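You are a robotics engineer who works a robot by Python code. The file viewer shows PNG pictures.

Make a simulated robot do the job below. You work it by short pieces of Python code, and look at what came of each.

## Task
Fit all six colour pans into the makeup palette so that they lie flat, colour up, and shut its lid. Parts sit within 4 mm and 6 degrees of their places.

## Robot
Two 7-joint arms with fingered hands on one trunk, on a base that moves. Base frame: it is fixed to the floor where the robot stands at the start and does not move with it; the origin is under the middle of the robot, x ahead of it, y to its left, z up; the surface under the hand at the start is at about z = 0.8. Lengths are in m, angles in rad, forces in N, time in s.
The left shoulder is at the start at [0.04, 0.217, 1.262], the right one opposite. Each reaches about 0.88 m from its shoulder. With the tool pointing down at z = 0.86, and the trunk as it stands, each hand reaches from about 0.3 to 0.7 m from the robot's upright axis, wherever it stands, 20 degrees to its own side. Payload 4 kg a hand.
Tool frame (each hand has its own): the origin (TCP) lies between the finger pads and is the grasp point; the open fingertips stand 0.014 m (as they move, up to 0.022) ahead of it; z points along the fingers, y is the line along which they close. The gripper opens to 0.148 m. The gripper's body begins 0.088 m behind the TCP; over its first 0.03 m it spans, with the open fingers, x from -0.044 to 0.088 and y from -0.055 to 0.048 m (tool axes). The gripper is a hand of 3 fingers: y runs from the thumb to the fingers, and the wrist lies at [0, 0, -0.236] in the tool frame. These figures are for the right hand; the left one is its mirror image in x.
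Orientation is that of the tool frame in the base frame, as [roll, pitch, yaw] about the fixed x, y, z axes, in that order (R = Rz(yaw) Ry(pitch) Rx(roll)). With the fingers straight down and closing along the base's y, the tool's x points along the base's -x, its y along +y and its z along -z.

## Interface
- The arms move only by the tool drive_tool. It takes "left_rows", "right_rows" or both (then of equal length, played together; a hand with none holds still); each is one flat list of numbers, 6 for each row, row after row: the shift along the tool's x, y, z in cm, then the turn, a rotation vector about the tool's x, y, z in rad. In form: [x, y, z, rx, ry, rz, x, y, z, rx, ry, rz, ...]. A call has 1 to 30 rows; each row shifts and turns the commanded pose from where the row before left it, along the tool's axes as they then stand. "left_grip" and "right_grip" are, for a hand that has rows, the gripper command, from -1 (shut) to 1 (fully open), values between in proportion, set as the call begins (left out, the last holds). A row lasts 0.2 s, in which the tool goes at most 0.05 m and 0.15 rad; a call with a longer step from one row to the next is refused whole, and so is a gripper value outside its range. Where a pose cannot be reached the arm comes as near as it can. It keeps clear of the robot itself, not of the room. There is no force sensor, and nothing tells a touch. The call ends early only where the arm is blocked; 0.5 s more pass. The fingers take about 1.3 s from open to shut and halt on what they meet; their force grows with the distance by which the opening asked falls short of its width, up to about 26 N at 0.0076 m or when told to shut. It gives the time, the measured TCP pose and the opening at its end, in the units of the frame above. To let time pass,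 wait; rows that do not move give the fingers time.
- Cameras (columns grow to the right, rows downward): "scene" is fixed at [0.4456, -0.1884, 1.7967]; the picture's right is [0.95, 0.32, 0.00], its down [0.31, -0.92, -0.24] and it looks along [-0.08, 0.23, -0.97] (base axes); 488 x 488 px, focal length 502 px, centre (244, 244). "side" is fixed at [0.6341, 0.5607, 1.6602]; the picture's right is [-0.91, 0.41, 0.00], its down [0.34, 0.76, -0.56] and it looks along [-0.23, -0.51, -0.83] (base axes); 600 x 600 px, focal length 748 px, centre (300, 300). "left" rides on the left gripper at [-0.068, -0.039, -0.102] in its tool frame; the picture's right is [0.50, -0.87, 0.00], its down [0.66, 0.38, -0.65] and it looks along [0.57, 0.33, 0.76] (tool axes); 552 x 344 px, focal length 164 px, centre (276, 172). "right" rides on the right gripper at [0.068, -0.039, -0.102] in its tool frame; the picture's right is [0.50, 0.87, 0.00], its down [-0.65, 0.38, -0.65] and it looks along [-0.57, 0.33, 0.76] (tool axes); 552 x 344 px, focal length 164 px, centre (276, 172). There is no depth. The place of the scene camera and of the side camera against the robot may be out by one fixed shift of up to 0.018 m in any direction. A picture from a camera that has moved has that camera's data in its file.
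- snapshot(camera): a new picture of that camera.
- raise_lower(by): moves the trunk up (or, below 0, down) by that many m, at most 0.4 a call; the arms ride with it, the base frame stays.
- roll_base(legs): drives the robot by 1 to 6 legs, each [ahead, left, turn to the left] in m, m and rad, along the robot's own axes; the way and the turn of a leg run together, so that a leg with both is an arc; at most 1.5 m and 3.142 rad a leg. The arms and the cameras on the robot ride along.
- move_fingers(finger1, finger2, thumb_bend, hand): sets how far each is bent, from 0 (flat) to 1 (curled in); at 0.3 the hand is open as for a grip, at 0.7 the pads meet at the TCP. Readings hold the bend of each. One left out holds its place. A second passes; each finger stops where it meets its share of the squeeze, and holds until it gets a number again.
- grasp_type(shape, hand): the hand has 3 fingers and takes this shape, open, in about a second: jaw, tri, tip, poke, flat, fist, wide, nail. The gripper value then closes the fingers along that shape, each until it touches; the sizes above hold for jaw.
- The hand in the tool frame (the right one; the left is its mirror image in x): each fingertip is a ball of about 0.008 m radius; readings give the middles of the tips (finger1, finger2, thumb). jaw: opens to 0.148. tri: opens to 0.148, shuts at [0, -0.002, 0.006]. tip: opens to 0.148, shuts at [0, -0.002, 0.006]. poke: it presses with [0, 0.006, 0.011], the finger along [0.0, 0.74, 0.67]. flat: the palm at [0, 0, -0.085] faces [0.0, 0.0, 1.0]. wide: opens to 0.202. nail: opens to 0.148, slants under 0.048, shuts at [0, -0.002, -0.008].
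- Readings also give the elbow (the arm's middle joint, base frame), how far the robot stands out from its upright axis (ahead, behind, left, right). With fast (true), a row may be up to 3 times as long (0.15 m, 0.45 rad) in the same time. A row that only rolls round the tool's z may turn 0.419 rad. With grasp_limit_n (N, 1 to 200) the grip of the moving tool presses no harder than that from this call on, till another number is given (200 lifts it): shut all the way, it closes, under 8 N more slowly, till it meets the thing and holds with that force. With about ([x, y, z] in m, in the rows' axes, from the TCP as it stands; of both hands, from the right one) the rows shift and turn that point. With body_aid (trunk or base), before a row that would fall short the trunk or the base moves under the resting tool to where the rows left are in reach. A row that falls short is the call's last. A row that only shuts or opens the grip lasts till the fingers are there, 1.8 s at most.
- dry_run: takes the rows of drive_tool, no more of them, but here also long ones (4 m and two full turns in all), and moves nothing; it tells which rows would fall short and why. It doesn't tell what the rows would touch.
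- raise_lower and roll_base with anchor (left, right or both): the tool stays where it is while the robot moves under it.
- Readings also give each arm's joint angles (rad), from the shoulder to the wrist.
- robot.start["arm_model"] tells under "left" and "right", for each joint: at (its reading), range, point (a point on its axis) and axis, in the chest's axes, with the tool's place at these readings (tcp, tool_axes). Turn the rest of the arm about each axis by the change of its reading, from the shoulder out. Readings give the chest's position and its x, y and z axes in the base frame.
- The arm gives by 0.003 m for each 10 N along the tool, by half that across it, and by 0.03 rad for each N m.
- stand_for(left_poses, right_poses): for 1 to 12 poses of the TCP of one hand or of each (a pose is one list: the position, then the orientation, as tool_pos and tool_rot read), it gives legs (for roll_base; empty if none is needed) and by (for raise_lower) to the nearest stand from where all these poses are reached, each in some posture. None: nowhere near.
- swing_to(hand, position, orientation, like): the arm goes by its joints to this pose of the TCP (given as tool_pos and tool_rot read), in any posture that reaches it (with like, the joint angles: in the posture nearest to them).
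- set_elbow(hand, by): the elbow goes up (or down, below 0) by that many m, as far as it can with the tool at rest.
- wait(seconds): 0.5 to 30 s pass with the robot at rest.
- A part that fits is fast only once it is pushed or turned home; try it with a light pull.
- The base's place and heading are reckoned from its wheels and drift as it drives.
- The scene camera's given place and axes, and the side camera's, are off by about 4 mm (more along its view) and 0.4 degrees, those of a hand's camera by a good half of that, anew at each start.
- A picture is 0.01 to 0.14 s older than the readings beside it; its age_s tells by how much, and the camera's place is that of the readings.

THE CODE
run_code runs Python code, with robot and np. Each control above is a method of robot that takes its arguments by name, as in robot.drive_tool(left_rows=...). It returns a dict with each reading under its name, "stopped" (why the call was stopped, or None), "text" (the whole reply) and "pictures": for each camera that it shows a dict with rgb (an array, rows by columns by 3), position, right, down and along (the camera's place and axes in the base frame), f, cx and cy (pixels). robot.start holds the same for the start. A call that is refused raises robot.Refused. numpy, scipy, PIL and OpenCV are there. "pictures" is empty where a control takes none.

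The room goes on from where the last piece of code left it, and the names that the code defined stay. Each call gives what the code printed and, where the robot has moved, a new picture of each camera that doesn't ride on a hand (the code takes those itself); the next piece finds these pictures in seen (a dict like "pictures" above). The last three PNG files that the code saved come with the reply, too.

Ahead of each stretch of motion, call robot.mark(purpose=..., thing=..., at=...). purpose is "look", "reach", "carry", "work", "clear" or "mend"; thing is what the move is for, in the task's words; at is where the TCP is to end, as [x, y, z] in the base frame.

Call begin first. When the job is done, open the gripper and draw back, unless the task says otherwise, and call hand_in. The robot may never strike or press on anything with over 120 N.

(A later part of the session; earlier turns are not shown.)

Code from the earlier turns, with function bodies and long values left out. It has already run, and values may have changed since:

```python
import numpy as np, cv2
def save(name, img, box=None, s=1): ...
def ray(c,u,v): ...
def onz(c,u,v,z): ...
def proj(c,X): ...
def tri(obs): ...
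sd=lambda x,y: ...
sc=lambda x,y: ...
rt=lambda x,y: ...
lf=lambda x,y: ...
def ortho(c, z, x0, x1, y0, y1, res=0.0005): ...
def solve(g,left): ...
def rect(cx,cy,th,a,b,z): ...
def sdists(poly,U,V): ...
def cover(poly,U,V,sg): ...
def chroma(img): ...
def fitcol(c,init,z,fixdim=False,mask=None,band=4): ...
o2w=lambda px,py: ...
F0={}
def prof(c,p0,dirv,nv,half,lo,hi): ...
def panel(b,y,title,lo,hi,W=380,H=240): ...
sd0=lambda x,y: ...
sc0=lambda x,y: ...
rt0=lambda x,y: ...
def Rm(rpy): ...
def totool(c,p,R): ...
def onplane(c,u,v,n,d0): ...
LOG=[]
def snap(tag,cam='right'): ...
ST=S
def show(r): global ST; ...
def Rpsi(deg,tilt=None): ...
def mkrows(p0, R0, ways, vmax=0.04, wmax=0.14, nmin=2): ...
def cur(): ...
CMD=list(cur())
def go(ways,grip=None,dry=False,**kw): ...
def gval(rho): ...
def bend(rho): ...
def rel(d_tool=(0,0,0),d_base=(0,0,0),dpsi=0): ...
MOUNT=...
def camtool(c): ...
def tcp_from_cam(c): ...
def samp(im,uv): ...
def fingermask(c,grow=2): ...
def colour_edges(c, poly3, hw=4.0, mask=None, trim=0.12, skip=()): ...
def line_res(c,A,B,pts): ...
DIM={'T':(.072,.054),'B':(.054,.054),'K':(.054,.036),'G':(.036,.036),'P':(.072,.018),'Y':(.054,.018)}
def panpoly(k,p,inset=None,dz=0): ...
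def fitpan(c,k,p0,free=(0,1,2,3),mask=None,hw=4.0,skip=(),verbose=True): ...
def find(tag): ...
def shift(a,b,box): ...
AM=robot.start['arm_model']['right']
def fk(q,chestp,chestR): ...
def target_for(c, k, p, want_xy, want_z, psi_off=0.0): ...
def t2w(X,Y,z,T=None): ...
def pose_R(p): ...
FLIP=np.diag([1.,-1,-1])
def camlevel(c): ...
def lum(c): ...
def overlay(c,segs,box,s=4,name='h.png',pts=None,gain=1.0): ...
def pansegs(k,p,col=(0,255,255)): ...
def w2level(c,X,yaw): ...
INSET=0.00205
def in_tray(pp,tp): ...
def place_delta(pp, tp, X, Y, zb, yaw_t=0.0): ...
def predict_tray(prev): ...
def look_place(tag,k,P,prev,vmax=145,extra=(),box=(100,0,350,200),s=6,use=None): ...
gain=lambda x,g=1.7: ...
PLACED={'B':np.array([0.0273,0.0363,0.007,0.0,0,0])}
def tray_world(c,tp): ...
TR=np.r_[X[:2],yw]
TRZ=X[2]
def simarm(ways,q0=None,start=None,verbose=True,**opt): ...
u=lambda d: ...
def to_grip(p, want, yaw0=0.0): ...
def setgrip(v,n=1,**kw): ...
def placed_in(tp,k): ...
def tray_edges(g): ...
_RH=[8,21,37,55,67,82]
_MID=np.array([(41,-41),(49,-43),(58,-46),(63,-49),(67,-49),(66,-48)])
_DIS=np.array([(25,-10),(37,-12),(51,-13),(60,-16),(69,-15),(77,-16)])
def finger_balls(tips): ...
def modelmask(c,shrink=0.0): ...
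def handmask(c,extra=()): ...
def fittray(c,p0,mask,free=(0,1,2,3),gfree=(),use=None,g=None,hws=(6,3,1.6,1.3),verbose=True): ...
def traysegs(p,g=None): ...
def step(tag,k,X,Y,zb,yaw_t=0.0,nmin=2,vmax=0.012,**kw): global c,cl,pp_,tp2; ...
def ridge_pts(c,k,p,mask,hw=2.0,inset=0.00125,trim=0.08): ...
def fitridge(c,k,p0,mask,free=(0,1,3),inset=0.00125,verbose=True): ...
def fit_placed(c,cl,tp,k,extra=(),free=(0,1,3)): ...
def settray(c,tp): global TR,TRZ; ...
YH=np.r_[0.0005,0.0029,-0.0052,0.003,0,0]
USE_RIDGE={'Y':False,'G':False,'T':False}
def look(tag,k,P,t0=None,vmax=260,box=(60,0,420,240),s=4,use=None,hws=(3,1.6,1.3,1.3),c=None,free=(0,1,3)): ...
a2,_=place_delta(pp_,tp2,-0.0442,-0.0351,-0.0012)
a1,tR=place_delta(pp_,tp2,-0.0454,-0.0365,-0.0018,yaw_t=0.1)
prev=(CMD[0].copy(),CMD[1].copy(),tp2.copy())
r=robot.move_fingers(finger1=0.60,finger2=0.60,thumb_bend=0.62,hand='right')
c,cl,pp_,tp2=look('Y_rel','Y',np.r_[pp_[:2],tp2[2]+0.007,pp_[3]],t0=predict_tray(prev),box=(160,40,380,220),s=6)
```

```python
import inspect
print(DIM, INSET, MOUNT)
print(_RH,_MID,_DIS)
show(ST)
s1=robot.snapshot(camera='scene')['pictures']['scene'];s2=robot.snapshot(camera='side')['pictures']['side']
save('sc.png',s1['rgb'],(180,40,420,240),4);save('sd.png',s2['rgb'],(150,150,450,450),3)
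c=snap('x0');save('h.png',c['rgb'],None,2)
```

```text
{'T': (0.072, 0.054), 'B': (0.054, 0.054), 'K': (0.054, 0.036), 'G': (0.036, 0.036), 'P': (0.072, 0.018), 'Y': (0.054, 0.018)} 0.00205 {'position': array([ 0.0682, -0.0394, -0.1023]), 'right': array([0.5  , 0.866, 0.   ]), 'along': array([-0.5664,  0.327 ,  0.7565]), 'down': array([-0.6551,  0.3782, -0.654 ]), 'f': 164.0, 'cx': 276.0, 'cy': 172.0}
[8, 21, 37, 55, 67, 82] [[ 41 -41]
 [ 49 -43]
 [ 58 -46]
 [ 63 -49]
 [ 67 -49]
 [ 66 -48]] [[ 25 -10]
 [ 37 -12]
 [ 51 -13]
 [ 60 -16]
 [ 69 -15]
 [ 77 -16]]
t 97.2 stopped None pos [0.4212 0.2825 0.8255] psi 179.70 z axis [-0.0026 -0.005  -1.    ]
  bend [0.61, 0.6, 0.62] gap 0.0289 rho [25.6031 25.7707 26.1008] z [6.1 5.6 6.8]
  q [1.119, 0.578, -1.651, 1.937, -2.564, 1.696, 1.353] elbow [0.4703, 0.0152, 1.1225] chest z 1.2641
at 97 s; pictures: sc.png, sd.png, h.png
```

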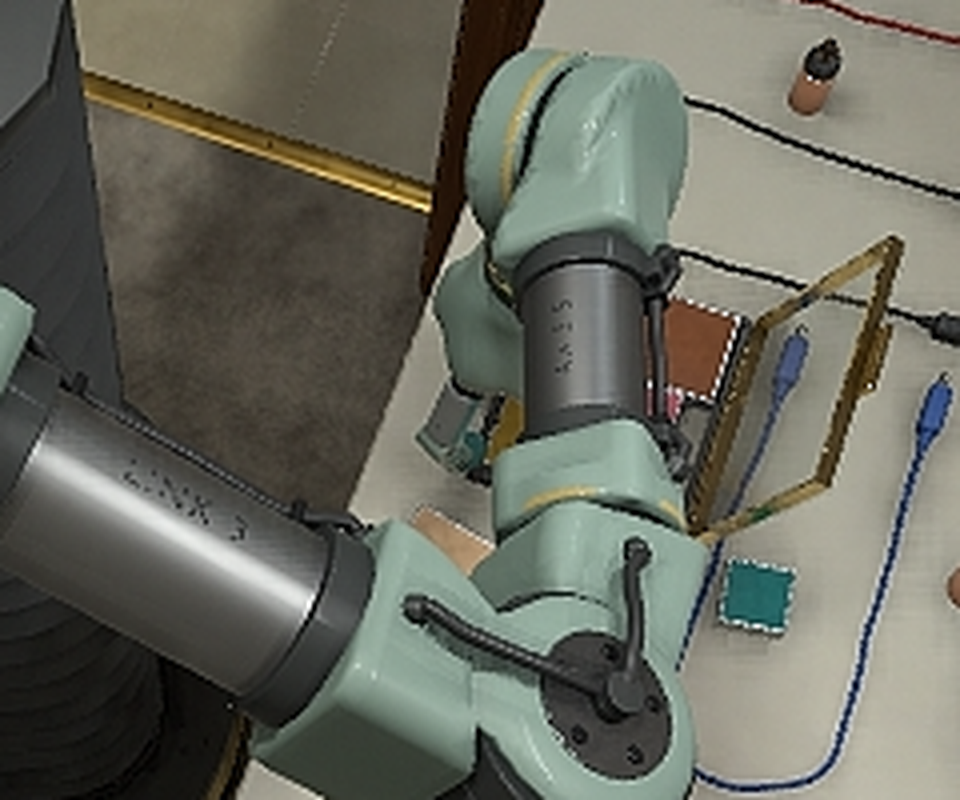

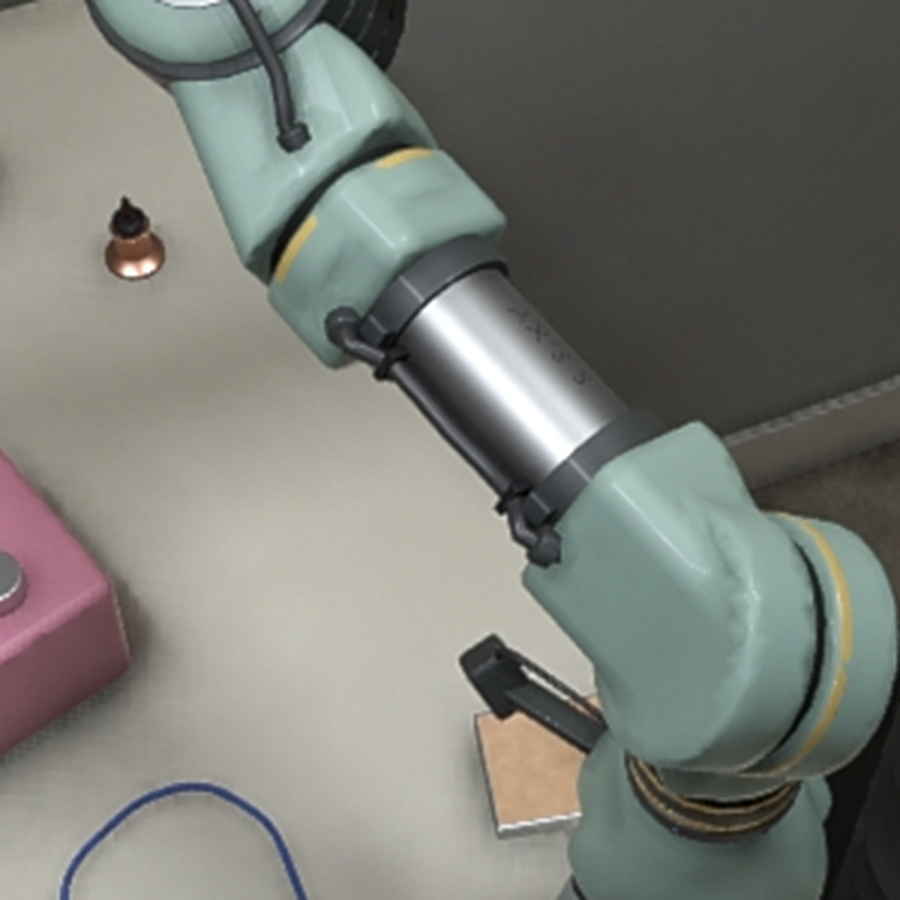

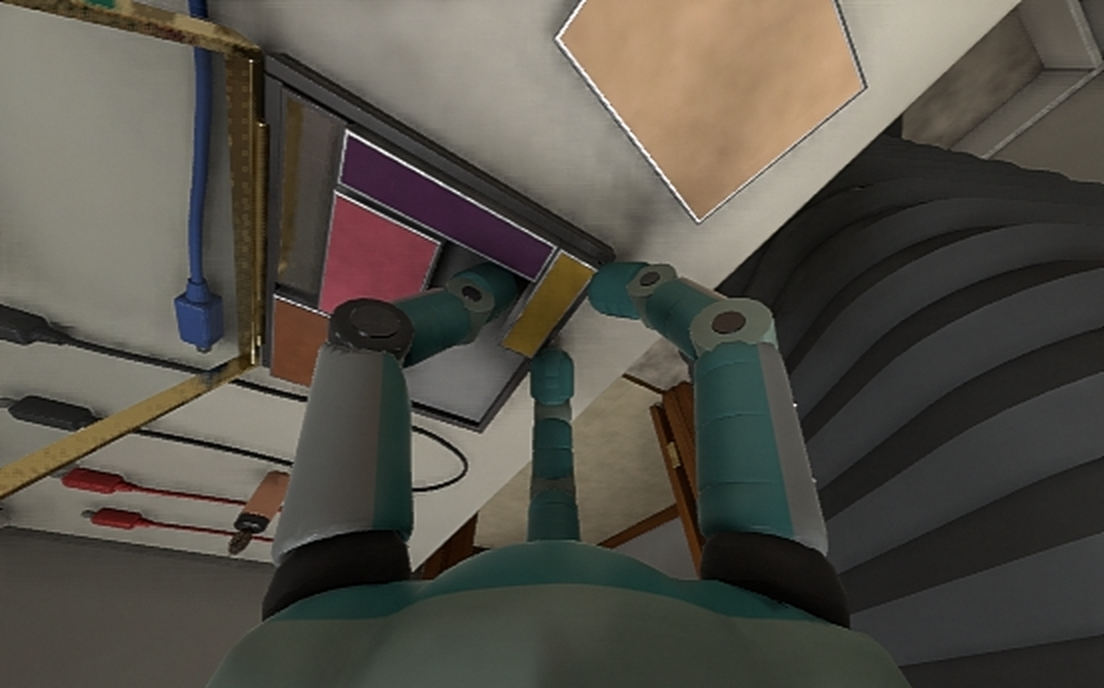

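```python
PLACED['Y']=np.array([-0.0446,-0.0361,0.007,np.pi/2,0,0])
c=find('x0');cl=camlevel(c)
p0=w2level(c,[0.423,0.195,0.8125],np.radians(-13.6))
mk=modelmask(c,0.0)
pT=fitpan(cl,'T',p0,mask=mk,free=(0,1,3))
tp_,tR_=tcp_from_cam(c)
XT=tp_+tR_@FLIP@pT[:3];ax=tR_@FLIP@pose_R(pT)[:,0]
print(XT,np.degrees(np.arctan2(ax[1],ax[0])))
overlay(cl,pansegs('T',pT),(240,0,480,150),4)
print(F0.get('T') if isinstance(F0,dict) else F0)
for x in LOG:
    t=x['tips'];rho=np.hypot(t[:,0],t[:,1])*1000
    if rho[2]>50: print(x['tag'],np.round(rho,1),np.round(t[:,2]*1000,1))
```

```text
T xyz mm [ 89.65   0.77 -13.47] yaw,tx,ty deg [77.07  0.    0.  ] n [57 52 25  5] rms px 0.24
[0.4209 0.1926 0.8125] -13.27343532679088
None
afterbase [82.3 82.4 82.5] [6.7 5.7 4.9]
B_hover [66.7 66.5 67.7] [5.8 5.3 5.8]
B_hover2 [37.2 37.3 68.1] [6.6 8.  6.2]
B_hover3 [32.3 31.9 68.1] [5.8 6.4 6.2]
B_low [20.5 20.4 68.1] [5.1 6.2 6.2]
B_touch [19.7 20.4 68.1] [5.7 6.2 6.2]
B_pre [20.7 20.9 68.1] [7.3 7.5 6.2]
B_grip [23.1 22.1 52.8] [6.5 7.3 7.1]
B_pre2 [21.7 20.1 71.5] [6.  5.7 5.6]
B_pre3 [21.7 20.1 71.5] [6.  5.7 5.6]
B_grip2 [21.1 21.5 55.3] [5.5 6.3 7.7]
B_lift2 [21.1 19.1 55.3] [5.5 5.7 7.7]
B_over [21.1 19.1 55.3] [5.5 5.7 7.7]
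B_near [21.1 19.1 55.3] [5.5 5.7 7.7]
B_set [20.2 20.6 55.3] [5.7 5.  7.7]
B_set2 [20.6 20.5 55.3] [6.3 5.3 7.7]
B_rel [20.5 21.5 64.4] [5.  5.4 6.6]
B_rel [20.5 21.5 64.4] [5.  5.4 6.6]
B_push [25.2 24.9 62.3] [5.7 6.7 7.4]
B_push [25.2 24.9 62.3] [5.7 6.7 7.4]
at 97 s; pictures: h.png
```

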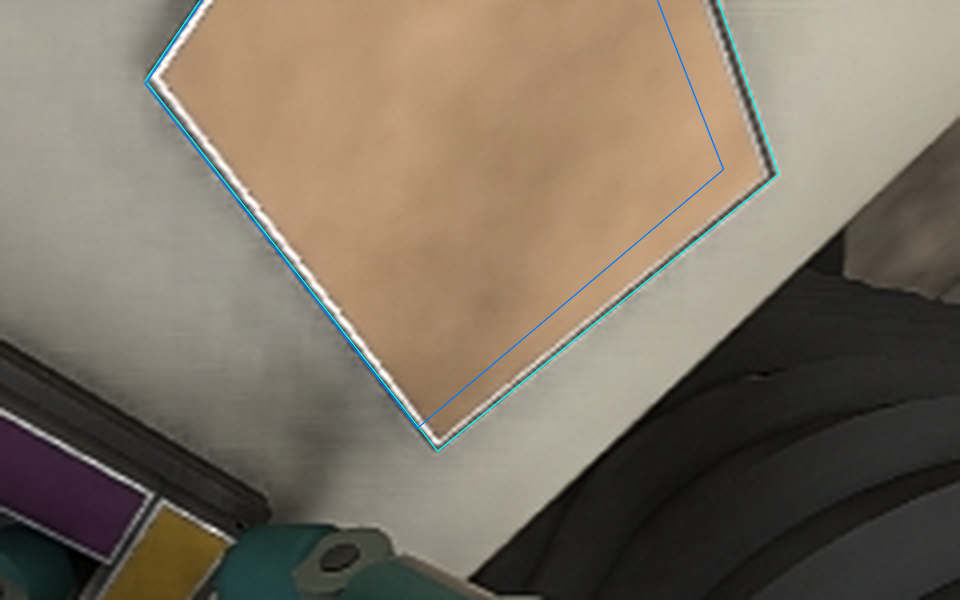

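```python
psiT=180-13.3
RT=Rpsi(psiT)
tT=np.array([0.4209,0.1926,0.8125])-RT@FLIP@np.array([0.003,0.035,-0.024])
print(tT)
wT=[(CMD[0]+[0,0,0.016],CMD[1],0.5),(np.r_[(CMD[0][:2]*0.6+tT[:2]*0.4),0.850],Rpsi(174)),(tT,RT)]
o=simarm(wT)
pl=t2w(-0.024,0.059,0.835)
o2=simarm(wT+[(tT+[0,0,0.03],RT),(pl+[0,0,0.02],Rpsi(89.4)),(pl,Rpsi(89.4))])
print([ (j['range']) for j in AM['joints']] if 'joints' in AM else AM)
go(wT,dry=True)
```

```text
[0.3875 0.2036 0.8365]
q end [ 1.0451  0.7771 -1.6334  2.1884 -2.6652  1.7415  1.6038] 
q min [ 1.0451  0.5706 -1.6471  1.9144 -2.6652  1.6888  1.3426] 
q max [ 1.1444  0.7771 -1.6299  2.1884 -2.5469  1.753   1.6038] 
elbow end [ 0.4539 -0.0632  1.1221] elbow min y -0.063 min z 1.121
q end [ 0.9688  0.3048 -1.3035  1.587  -2.8041  2.002   2.5525] 
q min [ 0.9688  0.3048 -1.6471  1.587  -2.8041  1.6888  1.3426] 
q max [ 1.1388  0.7854 -1.3026  2.2391 -2.5444  2.0442  2.5562] 
elbow end [0.4385 0.0989 1.0693] elbow min y -0.064 min z 1.069
{'at': [1.42035, 0.26948, -1.34303, 1.1685, -2.48343, 2.0731, 1.7394], 'range': [[-1.15192, 2.96706], [-0.40143, 2.56563], [-2.56563, 2.56563], [0.03491, 2.51327], [-2.86234, 2.86234], [-2.86234, 2.86234], [-3.00197, 3.00197]], 'point': [[0.0342, -0.1478, 0.0008], [0.0342, -0.218, 0.0007], [0.1386, -0.2471, -0.0146], [0.3912, -0.287, -0.0449], [0.471, -0.2379, -0.0406], [0.5918, -0.0944, -0.0185], [0.5923, -0.0943, -0.0735]], 'axis': [[0.0, -1.0, -0.0011], [-0.1453, 0.0011, -0.9894], [0.9537, -0.2661, -0.1404], [0.0821, -0.2188, 0.9723], [0.6397, 0.7597, 0.1169], [-0.141, 0.8542, -0.5004], [0.0082, 0.0011, -1.0]], 'slides': [False, False, False, False, False, False, False], 'tcp': [0.5938, -0.0941, -0.2542], 'tool_axes': [[-1.0, 0.0001, -0.0082], [0.0001, 1.0, 0.0011], [0.0082, 0.0011, -1.0]]}
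5 rows every row is in reach
right fingertips at the last pose, as now bent (base frame): [[0.37, 0.186, 0.829], [0.379, 0.23, 0.829], [0.412, 0.198, 0.828]]
at 97 s; pictures: scene, side
```

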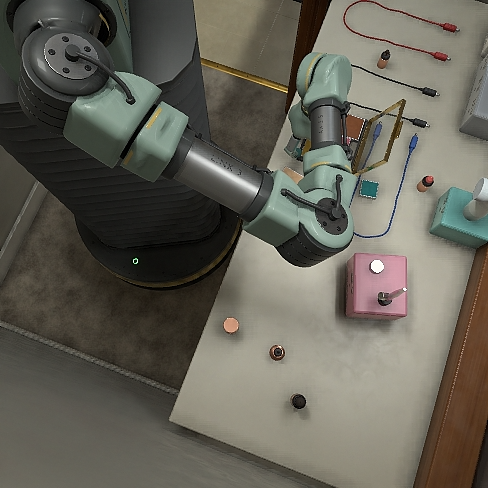

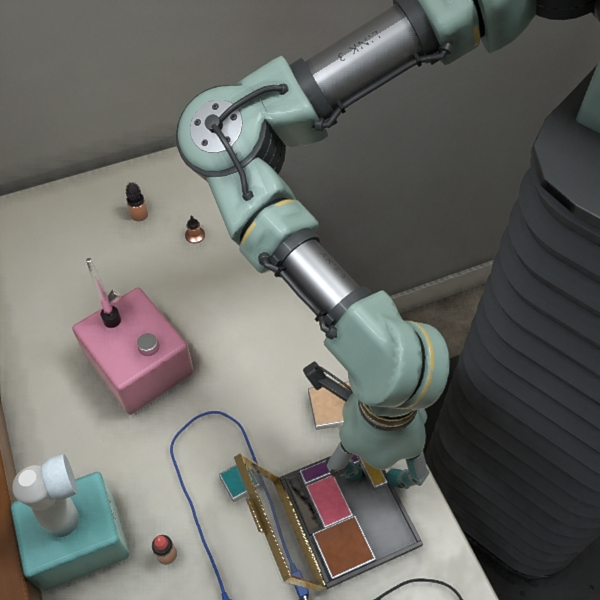

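```python
robot.mark(purpose='reach',thing='tan colour pan',at=[float(tT[0]),float(tT[1]),0.816])
wT[0]=(CMD[0]+[0,0,0.016],CMD[1],0.25)
go(wT,grasp_limit_n=8)
r=robot.move_fingers(finger1=0.63,finger2=0.63,thumb_bend=0.29,hand='right');show(r)
c=snap('T_hover');cl=camlevel(c)
p0=w2level(c,[0.4209,0.1926,0.8125],np.radians(-13.3))
pT=fitpan(cl,'T',p0,mask=fingermask(c),free=(0,1,2,3))
overlay(cl,pansegs('T',pT),(60,0,420,240),3)
```

```text
t 98.8 stopped None pos [0.3871 0.2052 0.8377] psi 166.81 z axis [ 0.0001 -0.0021 -1.    ]
  bend [0.6, 0.6, 0.62] gap 0.0274 rho [26.1964 25.7707 23.2215] z [6.2 5.6 6.1]
  q [1.044, 0.782, -1.632, 2.211, -2.681, 1.758, 1.613] elbow [0.453, -0.0611, 1.1203] chest z 1.2641
  rows 5 err mm [-0.4289  1.6287  1.2   ] rot deg [-0.1193 -0.0068  0.1103]
t 100.3 stopped None pos [0.3863 0.2046 0.8366] psi 166.81 z axis [-0.0003 -0.004  -1.    ]
  bend [0.63, 0.63, 0.51] gap 0.0549 rho [21.2728 20.9774 56.7001] z [5.6 4.9 9.6]
  q [1.044, 0.782, -1.632, 2.211, -2.679, 1.758, 1.611] elbow [0.453, -0.0611, 1.1203] chest z 1.2641
T xyz mm [  3.01  35.63 -23.8 ] yaw,tx,ty deg [89.75  0.    0.  ] n [30 26 50 22] rms px 0.23
at 100 s; pictures: scene, side, h.png
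```

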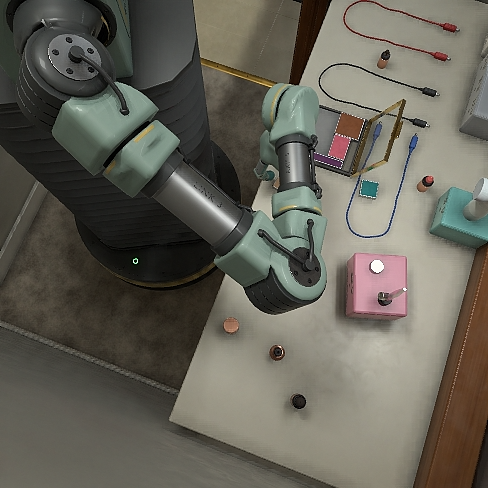

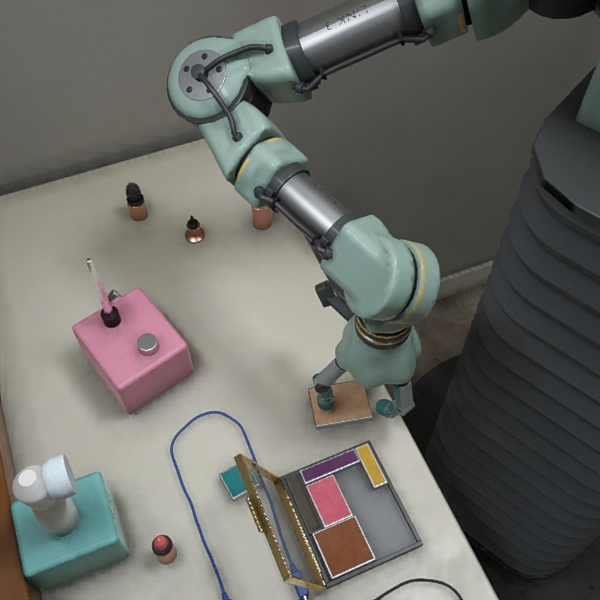

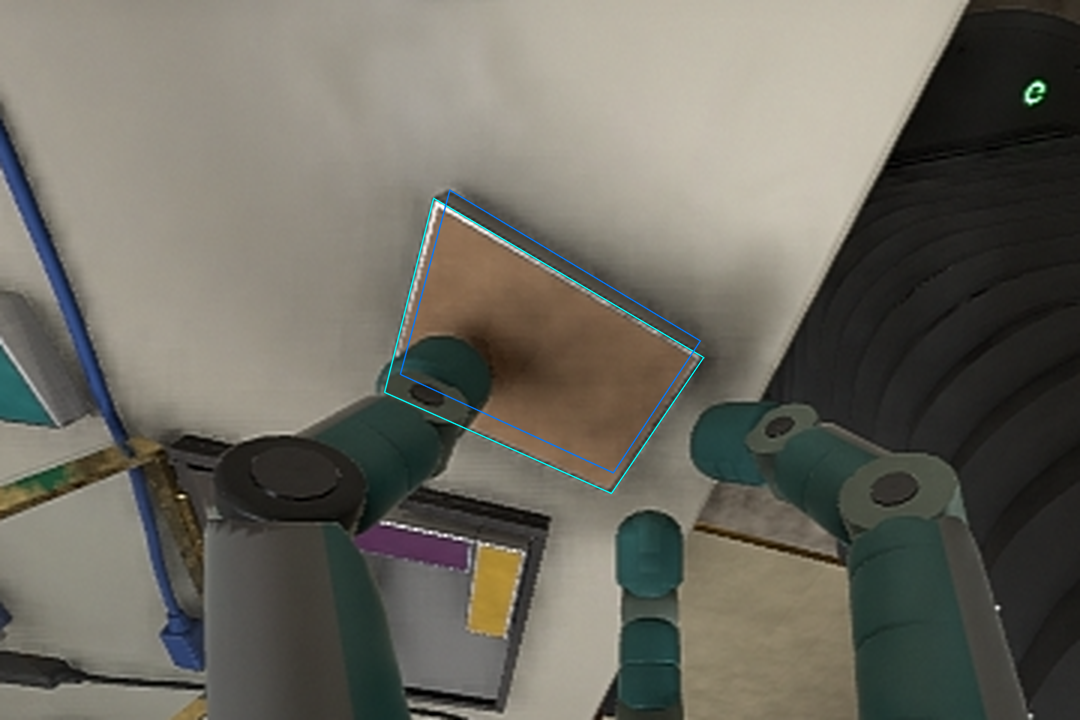

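```python
r=robot.snapshot(camera='right');print(r['text'])
print(c['tips'])
```

```text
taken
[[ 0.0177  0.0118  0.0056]
 [-0.0178  0.0111  0.0049]
 [-0.0001 -0.0567  0.0096]]
at 100 s; pictures: none, as the robot has not moved
```

```python
r=robot.move_fingers(thumb_bend=0.29,hand='right');show(r);print(r['text'][:1500])
c=snap('T_hover2');cl=camlevel(c)
pT=fitpan(cl,'T',pT,mask=fingermask(c),free=(0,1,2,3))
overlay(cl,pansegs('T',pT),(60,0,420,240),3)
```

```text
t 101.7 stopped None pos [0.3862 0.2046 0.8366] psi 166.81 z axis [-0.0003 -0.004  -1.    ]
  bend [0.63, 0.63, 0.46] gap 0.0694 rho [21.2728 20.9774 72.0003] z [5.6 4.9 8. ]
  q [1.044, 0.782, -1.632, 2.211, -2.679, 1.758, 1.611] elbow [0.453, -0.0611, 1.1203] chest z 1.2641
clock: 101.7
left_tool_pos: [0.2094, 0.6264, 1.0601]
left_tool_rot: [-3.141, -0.002, -2.693]
left_finger_gap: 0.1479
left_shape: jaw
left_bend: [0.3, 0.3, 0.3]
left_fingertips: [[-0.0711, 0.0404, 0.0061], [0.0706, 0.0406, 0.0063], [-0.0003, -0.0825, 0.0059]]
left_joint angles: [1.41, 1.068, -1.234, 2.32, -2.274, 2.204, -1.105]
left_elbow: [-0.0058, 0.7986, 1.2428]
right_tool_pos: [0.3862, 0.2046, 0.8366]
right_tool_rot: [-3.141, -0.004, -1.801]
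right_finger_gap: 0.0694
right_shape: fingers
right_bend: [0.63, 0.63, 0.46]
right_fingertips: [[0.0177, 0.0118, 0.0056], [-0.0178, 0.0111, 0.0049], [0.0002, -0.072, 0.008]]
right_joint angles: [1.044, 0.782, -1.632, 2.211, -2.679, 1.758, 1.611]
right_elbow: [0.453, -0.0611, 1.1203]
trunk travel left (down, up): [-0.433, 0.072]
robot x, y, heading: [0.0042, 0.2233, 0.448]
stands out: [0.454, 0.276, 0.593, 0.517]
chest position: [0.008, 0.2241, 1.2641]
chest axes: [[0.901, 0.4338, -0.0037], [-0.4338, 0.901, -0.0004], [0.0031, 0.002, 1.0]]
T xyz mm [  3.06  35.7  -23.67] yaw,tx,ty deg [89.69  0.    0.  ] n [40 26 50 17] rms px 0.16
at 102 s; pictures: scene, side, h.png
```

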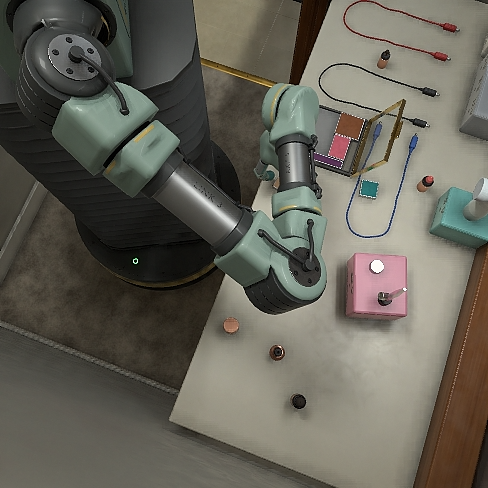

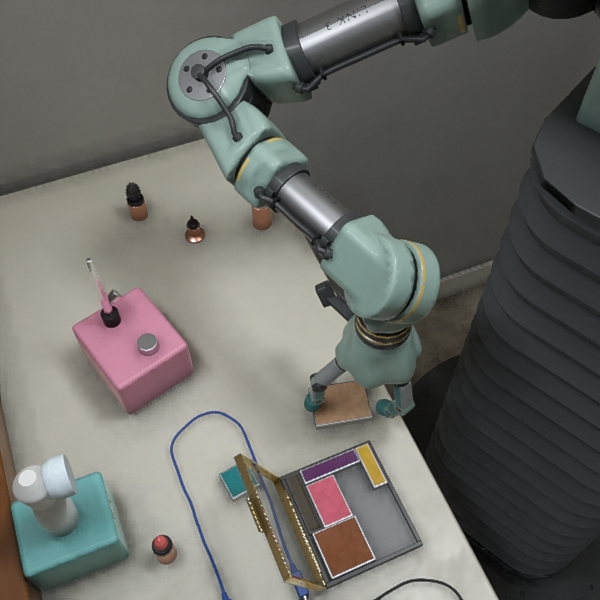

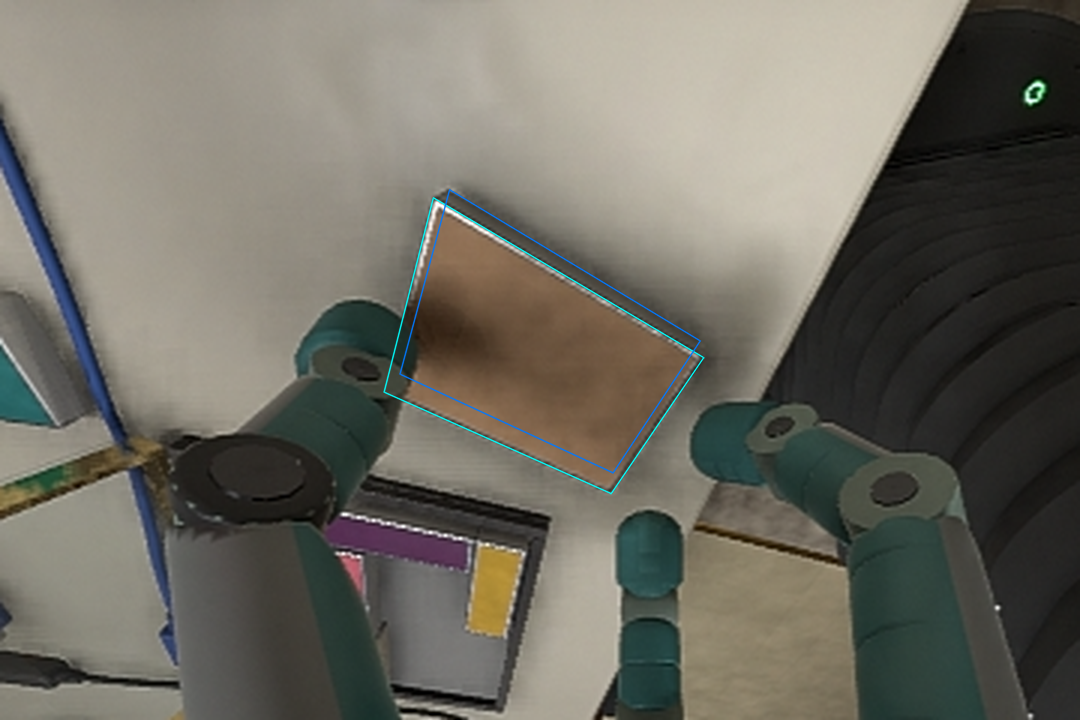

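```python
tpos,tR=to_grip(pT,[0.003,0.0348,-0.020],90)
print((tpos-CMD[0])*1000)
go([(tpos,tR)],nmin=2,grasp_limit_n=200)
if np.hypot(*ST['right_fingertips'][2][:2])<0.081:
    r=robot.move_fingers(thumb_bend=0.29,hand='right');show(r)
c=snap('T_hover3');cl=camlevel(c)
pT=fitpan(cl,'T',np.r_[0.003,0.0348,-0.020,pT[3:]],mask=fingermask(c),free=(0,1,2,3))
overlay(cl,pansegs('T',pT),(60,0,420,240),3)
```

```text
[ 0.9195 -0.0854 -3.6682]
t 102.6 stopped None pos [0.3877 0.2045 0.8322] psi 166.35 z axis [-0.0004 -0.004  -1.    ]
  bend [0.63, 0.63, 0.3] gap 0.086 rho [21.2728 20.9774 89.8027] z [5.6 4.9 4.5]
  q [1.033, 0.78, -1.632, 2.197, -2.683, 1.749, 1.613] elbow [0.4522, -0.0619, 1.1188] chest z 1.2641
  rows 2 err mm [-0.7484  1.0141 -0.6318] rot deg [-0.2307  0.021  -0.0416]
T xyz mm [  3.01  34.82 -18.86] yaw,tx,ty deg [90.07  0.    0.  ] n [41 26 51 32] rms px 0.20
at 103 s; pictures: scene, side, h.png
```

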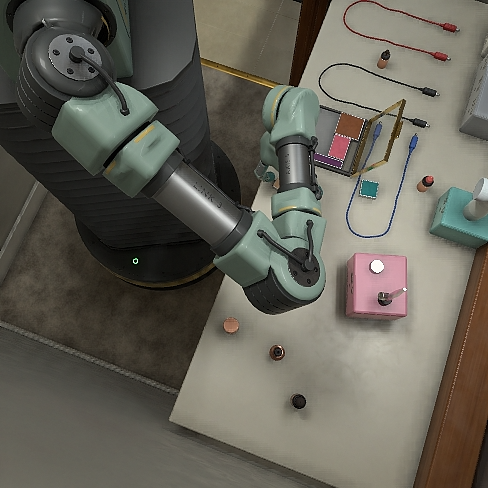

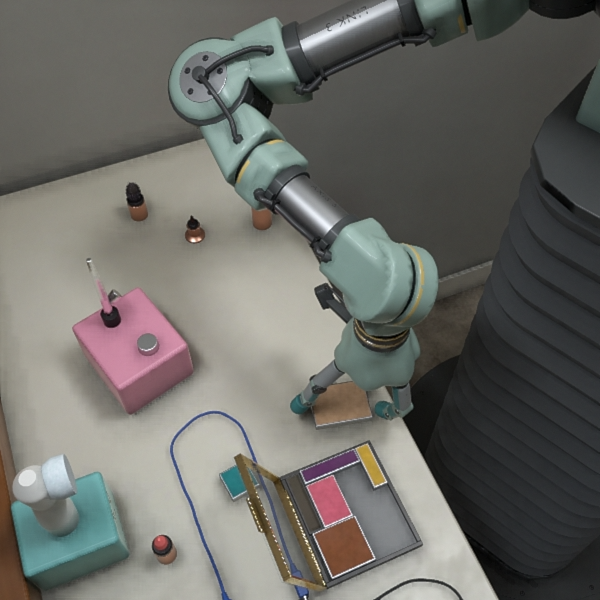

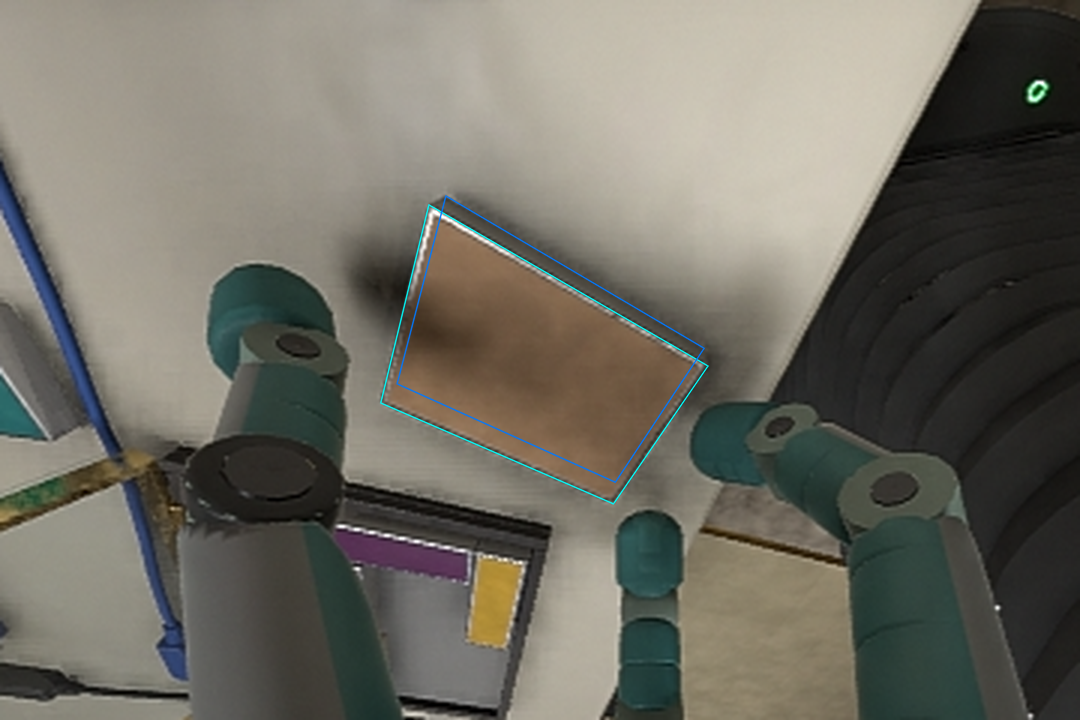

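```python
tpos,tR=to_grip(pT,[0.003,0.0345,-0.0042],90)
print((tpos-CMD[0])*1000)
go([(tpos,tR)],vmax=0.008,nmin=3,grasp_limit_n=4)
c=snap('T_pre');cl=camlevel(c)
pT=fitpan(cl,'T',np.r_[0.003,0.0345,-0.0042,pT[3:]],mask=fingermask(c),free=(0,1,2,3))
overlay(cl,pansegs('T',pT),(60,0,420,240),3)
```

```text
[  0.2992  -0.1221 -14.6557]
t 103.6 stopped None pos [0.3885 0.203  0.8164] psi 166.24 z axis [-0.0023 -0.0025 -1.    ]
  bend [0.63, 0.63, 0.3] gap 0.0899 rho [21.2728 20.9774 92.3014] z [5.6 4.9 2.3]
  q [1.004, 0.773, -1.637, 2.166, -2.7, 1.721, 1.611] elbow [0.4471, -0.0635, 1.1107] chest z 1.2641
  rows 3 err mm [-0.2476 -0.3637 -1.7761] rot deg [-0.1455  0.1292 -0.222 ]
T xyz mm [ 3.28 34.72 -4.3 ] yaw,tx,ty deg [90.21  0.    0.  ] n [44 18 57 34] rms px 0.20
at 104 s; pictures: scene, side, h.png
```

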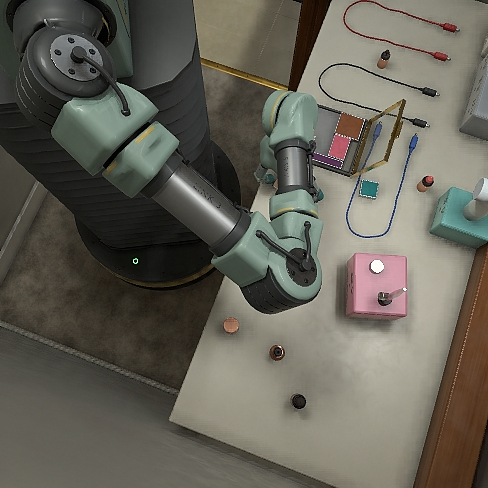

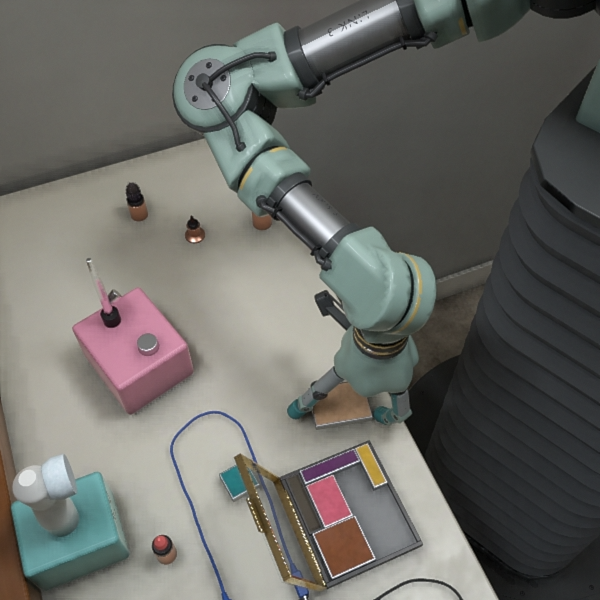

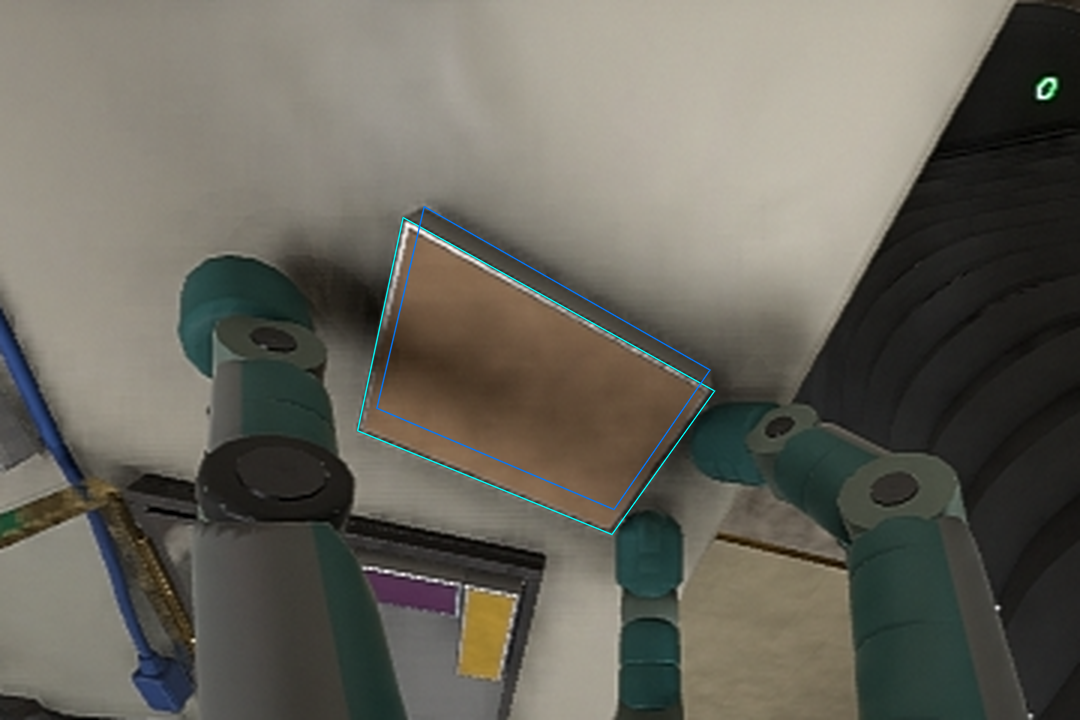

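```python
r=robot.drive_tool(right_rows=[0.0]*6,grasp_limit_n=200)
r=robot.move_fingers(thumb_bend=0.335,hand='right');show(r)
c=snap('T_pre2');cl=camlevel(c)
pT=fitpan(cl,'T',pT,mask=fingermask(c),free=(0,1,2,3))
overlay(cl,pansegs('T',pT),(60,0,420,240),3)
```

```text
t 104.8 stopped None pos [0.3885 0.2029 0.8163] psi 166.24 z axis [-0.0023 -0.0025 -1.    ]
  bend [0.63, 0.63, 0.34] gap 0.078 rho [21.2728 20.9774 79.7031] z [5.6 4.9 6.1]
  q [1.004, 0.773, -1.637, 2.166, -2.7, 1.721, 1.611] elbow [0.4471, -0.0635, 1.1107] chest z 1.2641
T xyz mm [ 3.24 34.54 -3.91] yaw,tx,ty deg [90.14  0.    0.  ] n [44 17 57 30] rms px 0.25
at 105 s; pictures: scene, side, h.png
```

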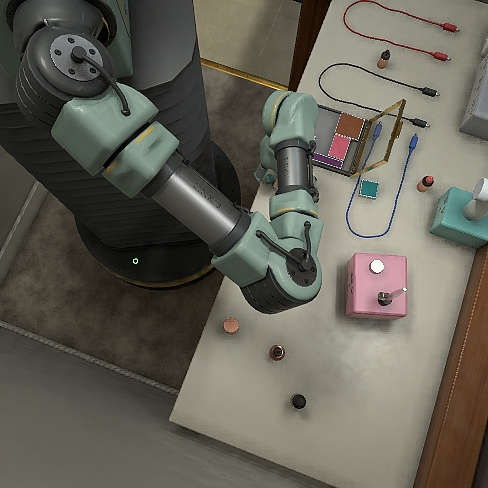

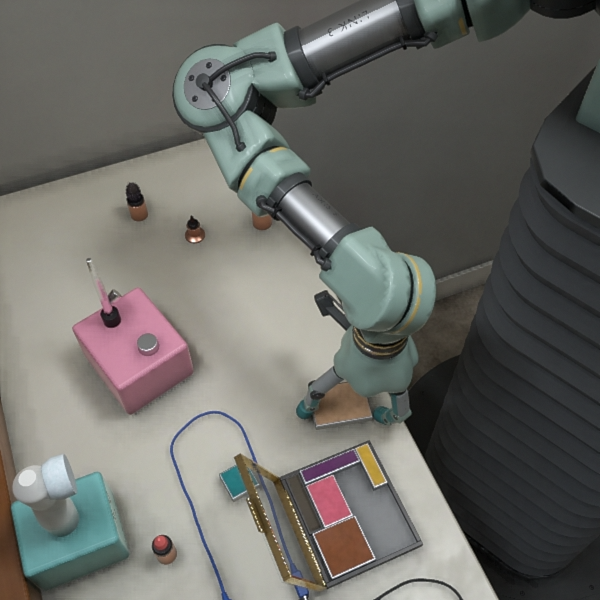

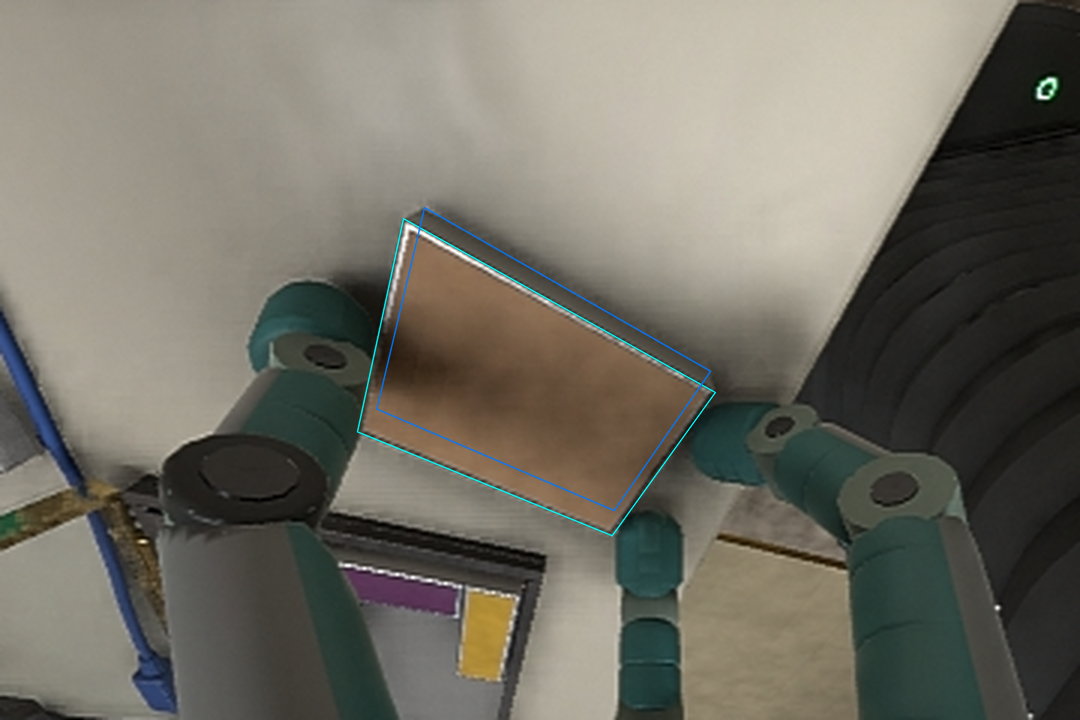

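```python
r=robot.drive_tool(right_rows=[0.0]*6,grasp_limit_n=4)
r=robot.move_fingers(thumb_bend=0.41,hand='right');show(r)
c=snap('T_grip');cl=camlevel(c)
pT=fitpan(cl,'T',pT+[0,-0.003,0,0,0,0],mask=fingermask(c),free=(0,1,2,3))
overlay(cl,pansegs('T',pT),(60,0,420,240),3)
```

```text
t 106.5 stopped None pos [0.3886 0.2029 0.8164] psi 166.24 z axis [-0.0003 -0.003  -1.    ]
  bend [0.63, 0.63, 0.36] gap 0.0736 rho [21.2728 20.9774 75.9016] z [5.6 4.9 6.1]
  q [1.004, 0.773, -1.637, 2.166, -2.7, 1.721, 1.611] elbow [0.4506, -0.0634, 1.1117] chest z 1.2641
T xyz mm [ 3.3  31.15 -4.  ] yaw,tx,ty deg [90.26  0.    0.  ] n [43 11 55 25] rms px 0.24
at 107 s; pictures: scene, side, h.png
```

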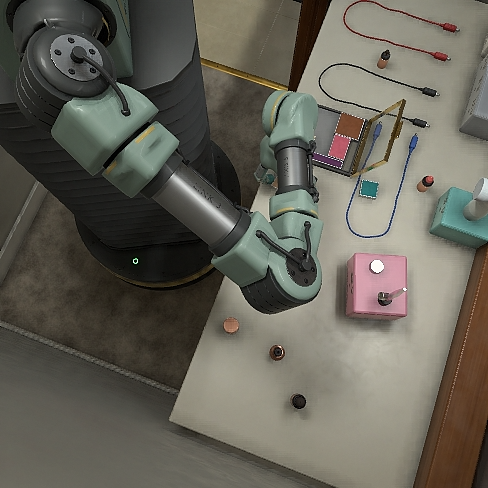

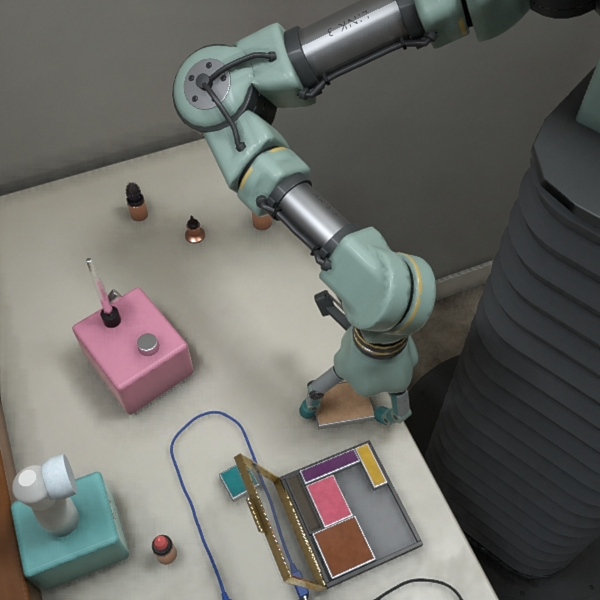

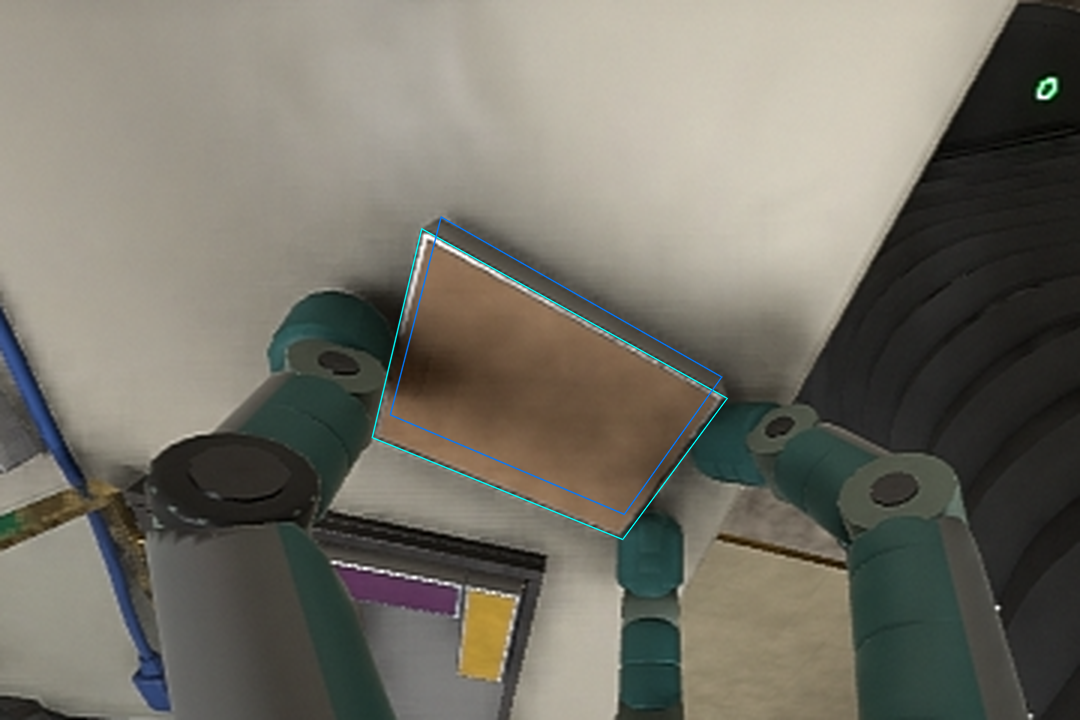

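```python
plT=t2w(-0.024,0.0585,0.8235)
robot.mark(purpose='carry',thing='tan colour pan',at=[float(x) for x in plT])
go([rel(d_base=(0,0,0.018))],vmax=0.008,nmin=3)
c=snap('T_lift');cl=camlevel(c)
pT=fitpan(cl,'T',pT,mask=fingermask(c),free=(0,1,2,3))
pT6=fitpan(cl,'T',pT,mask=fingermask(c),free=(0,1,2,3,4,5))
overlay(cl,pansegs('T',pT),(60,0,420,240),3)
```

```text
t 107.8 stopped None pos [0.388  0.2053 0.8352] psi 166.24 z axis [-0.0023 -0.0025 -1.    ]
  bend [0.62, 0.63, 0.38] gap 0.0708 rho [22.3826 21.9672 72.1136] z [5.9 6.6 6.4]
  q [1.038, 0.778, -1.625, 2.204, -2.679, 1.761, 1.613] elbow [0.4537, -0.0602, 1.1213] chest z 1.2641
  rows 4 err mm [-0.7476  1.9363 -0.9761] rot deg [-0.1455  0.1292 -0.222 ]
T xyz mm [ 3.55 28.8  -4.33] yaw,tx,ty deg [89.6  0.   0. ] n [43 13 54 23] rms px 0.38
T xyz mm [ 2.74 29.05 -5.88] yaw,tx,ty deg [89.73 -0.01  1.88] n [43 13 53 23] rms px 0.18
at 108 s; pictures: scene, side, h.png
```

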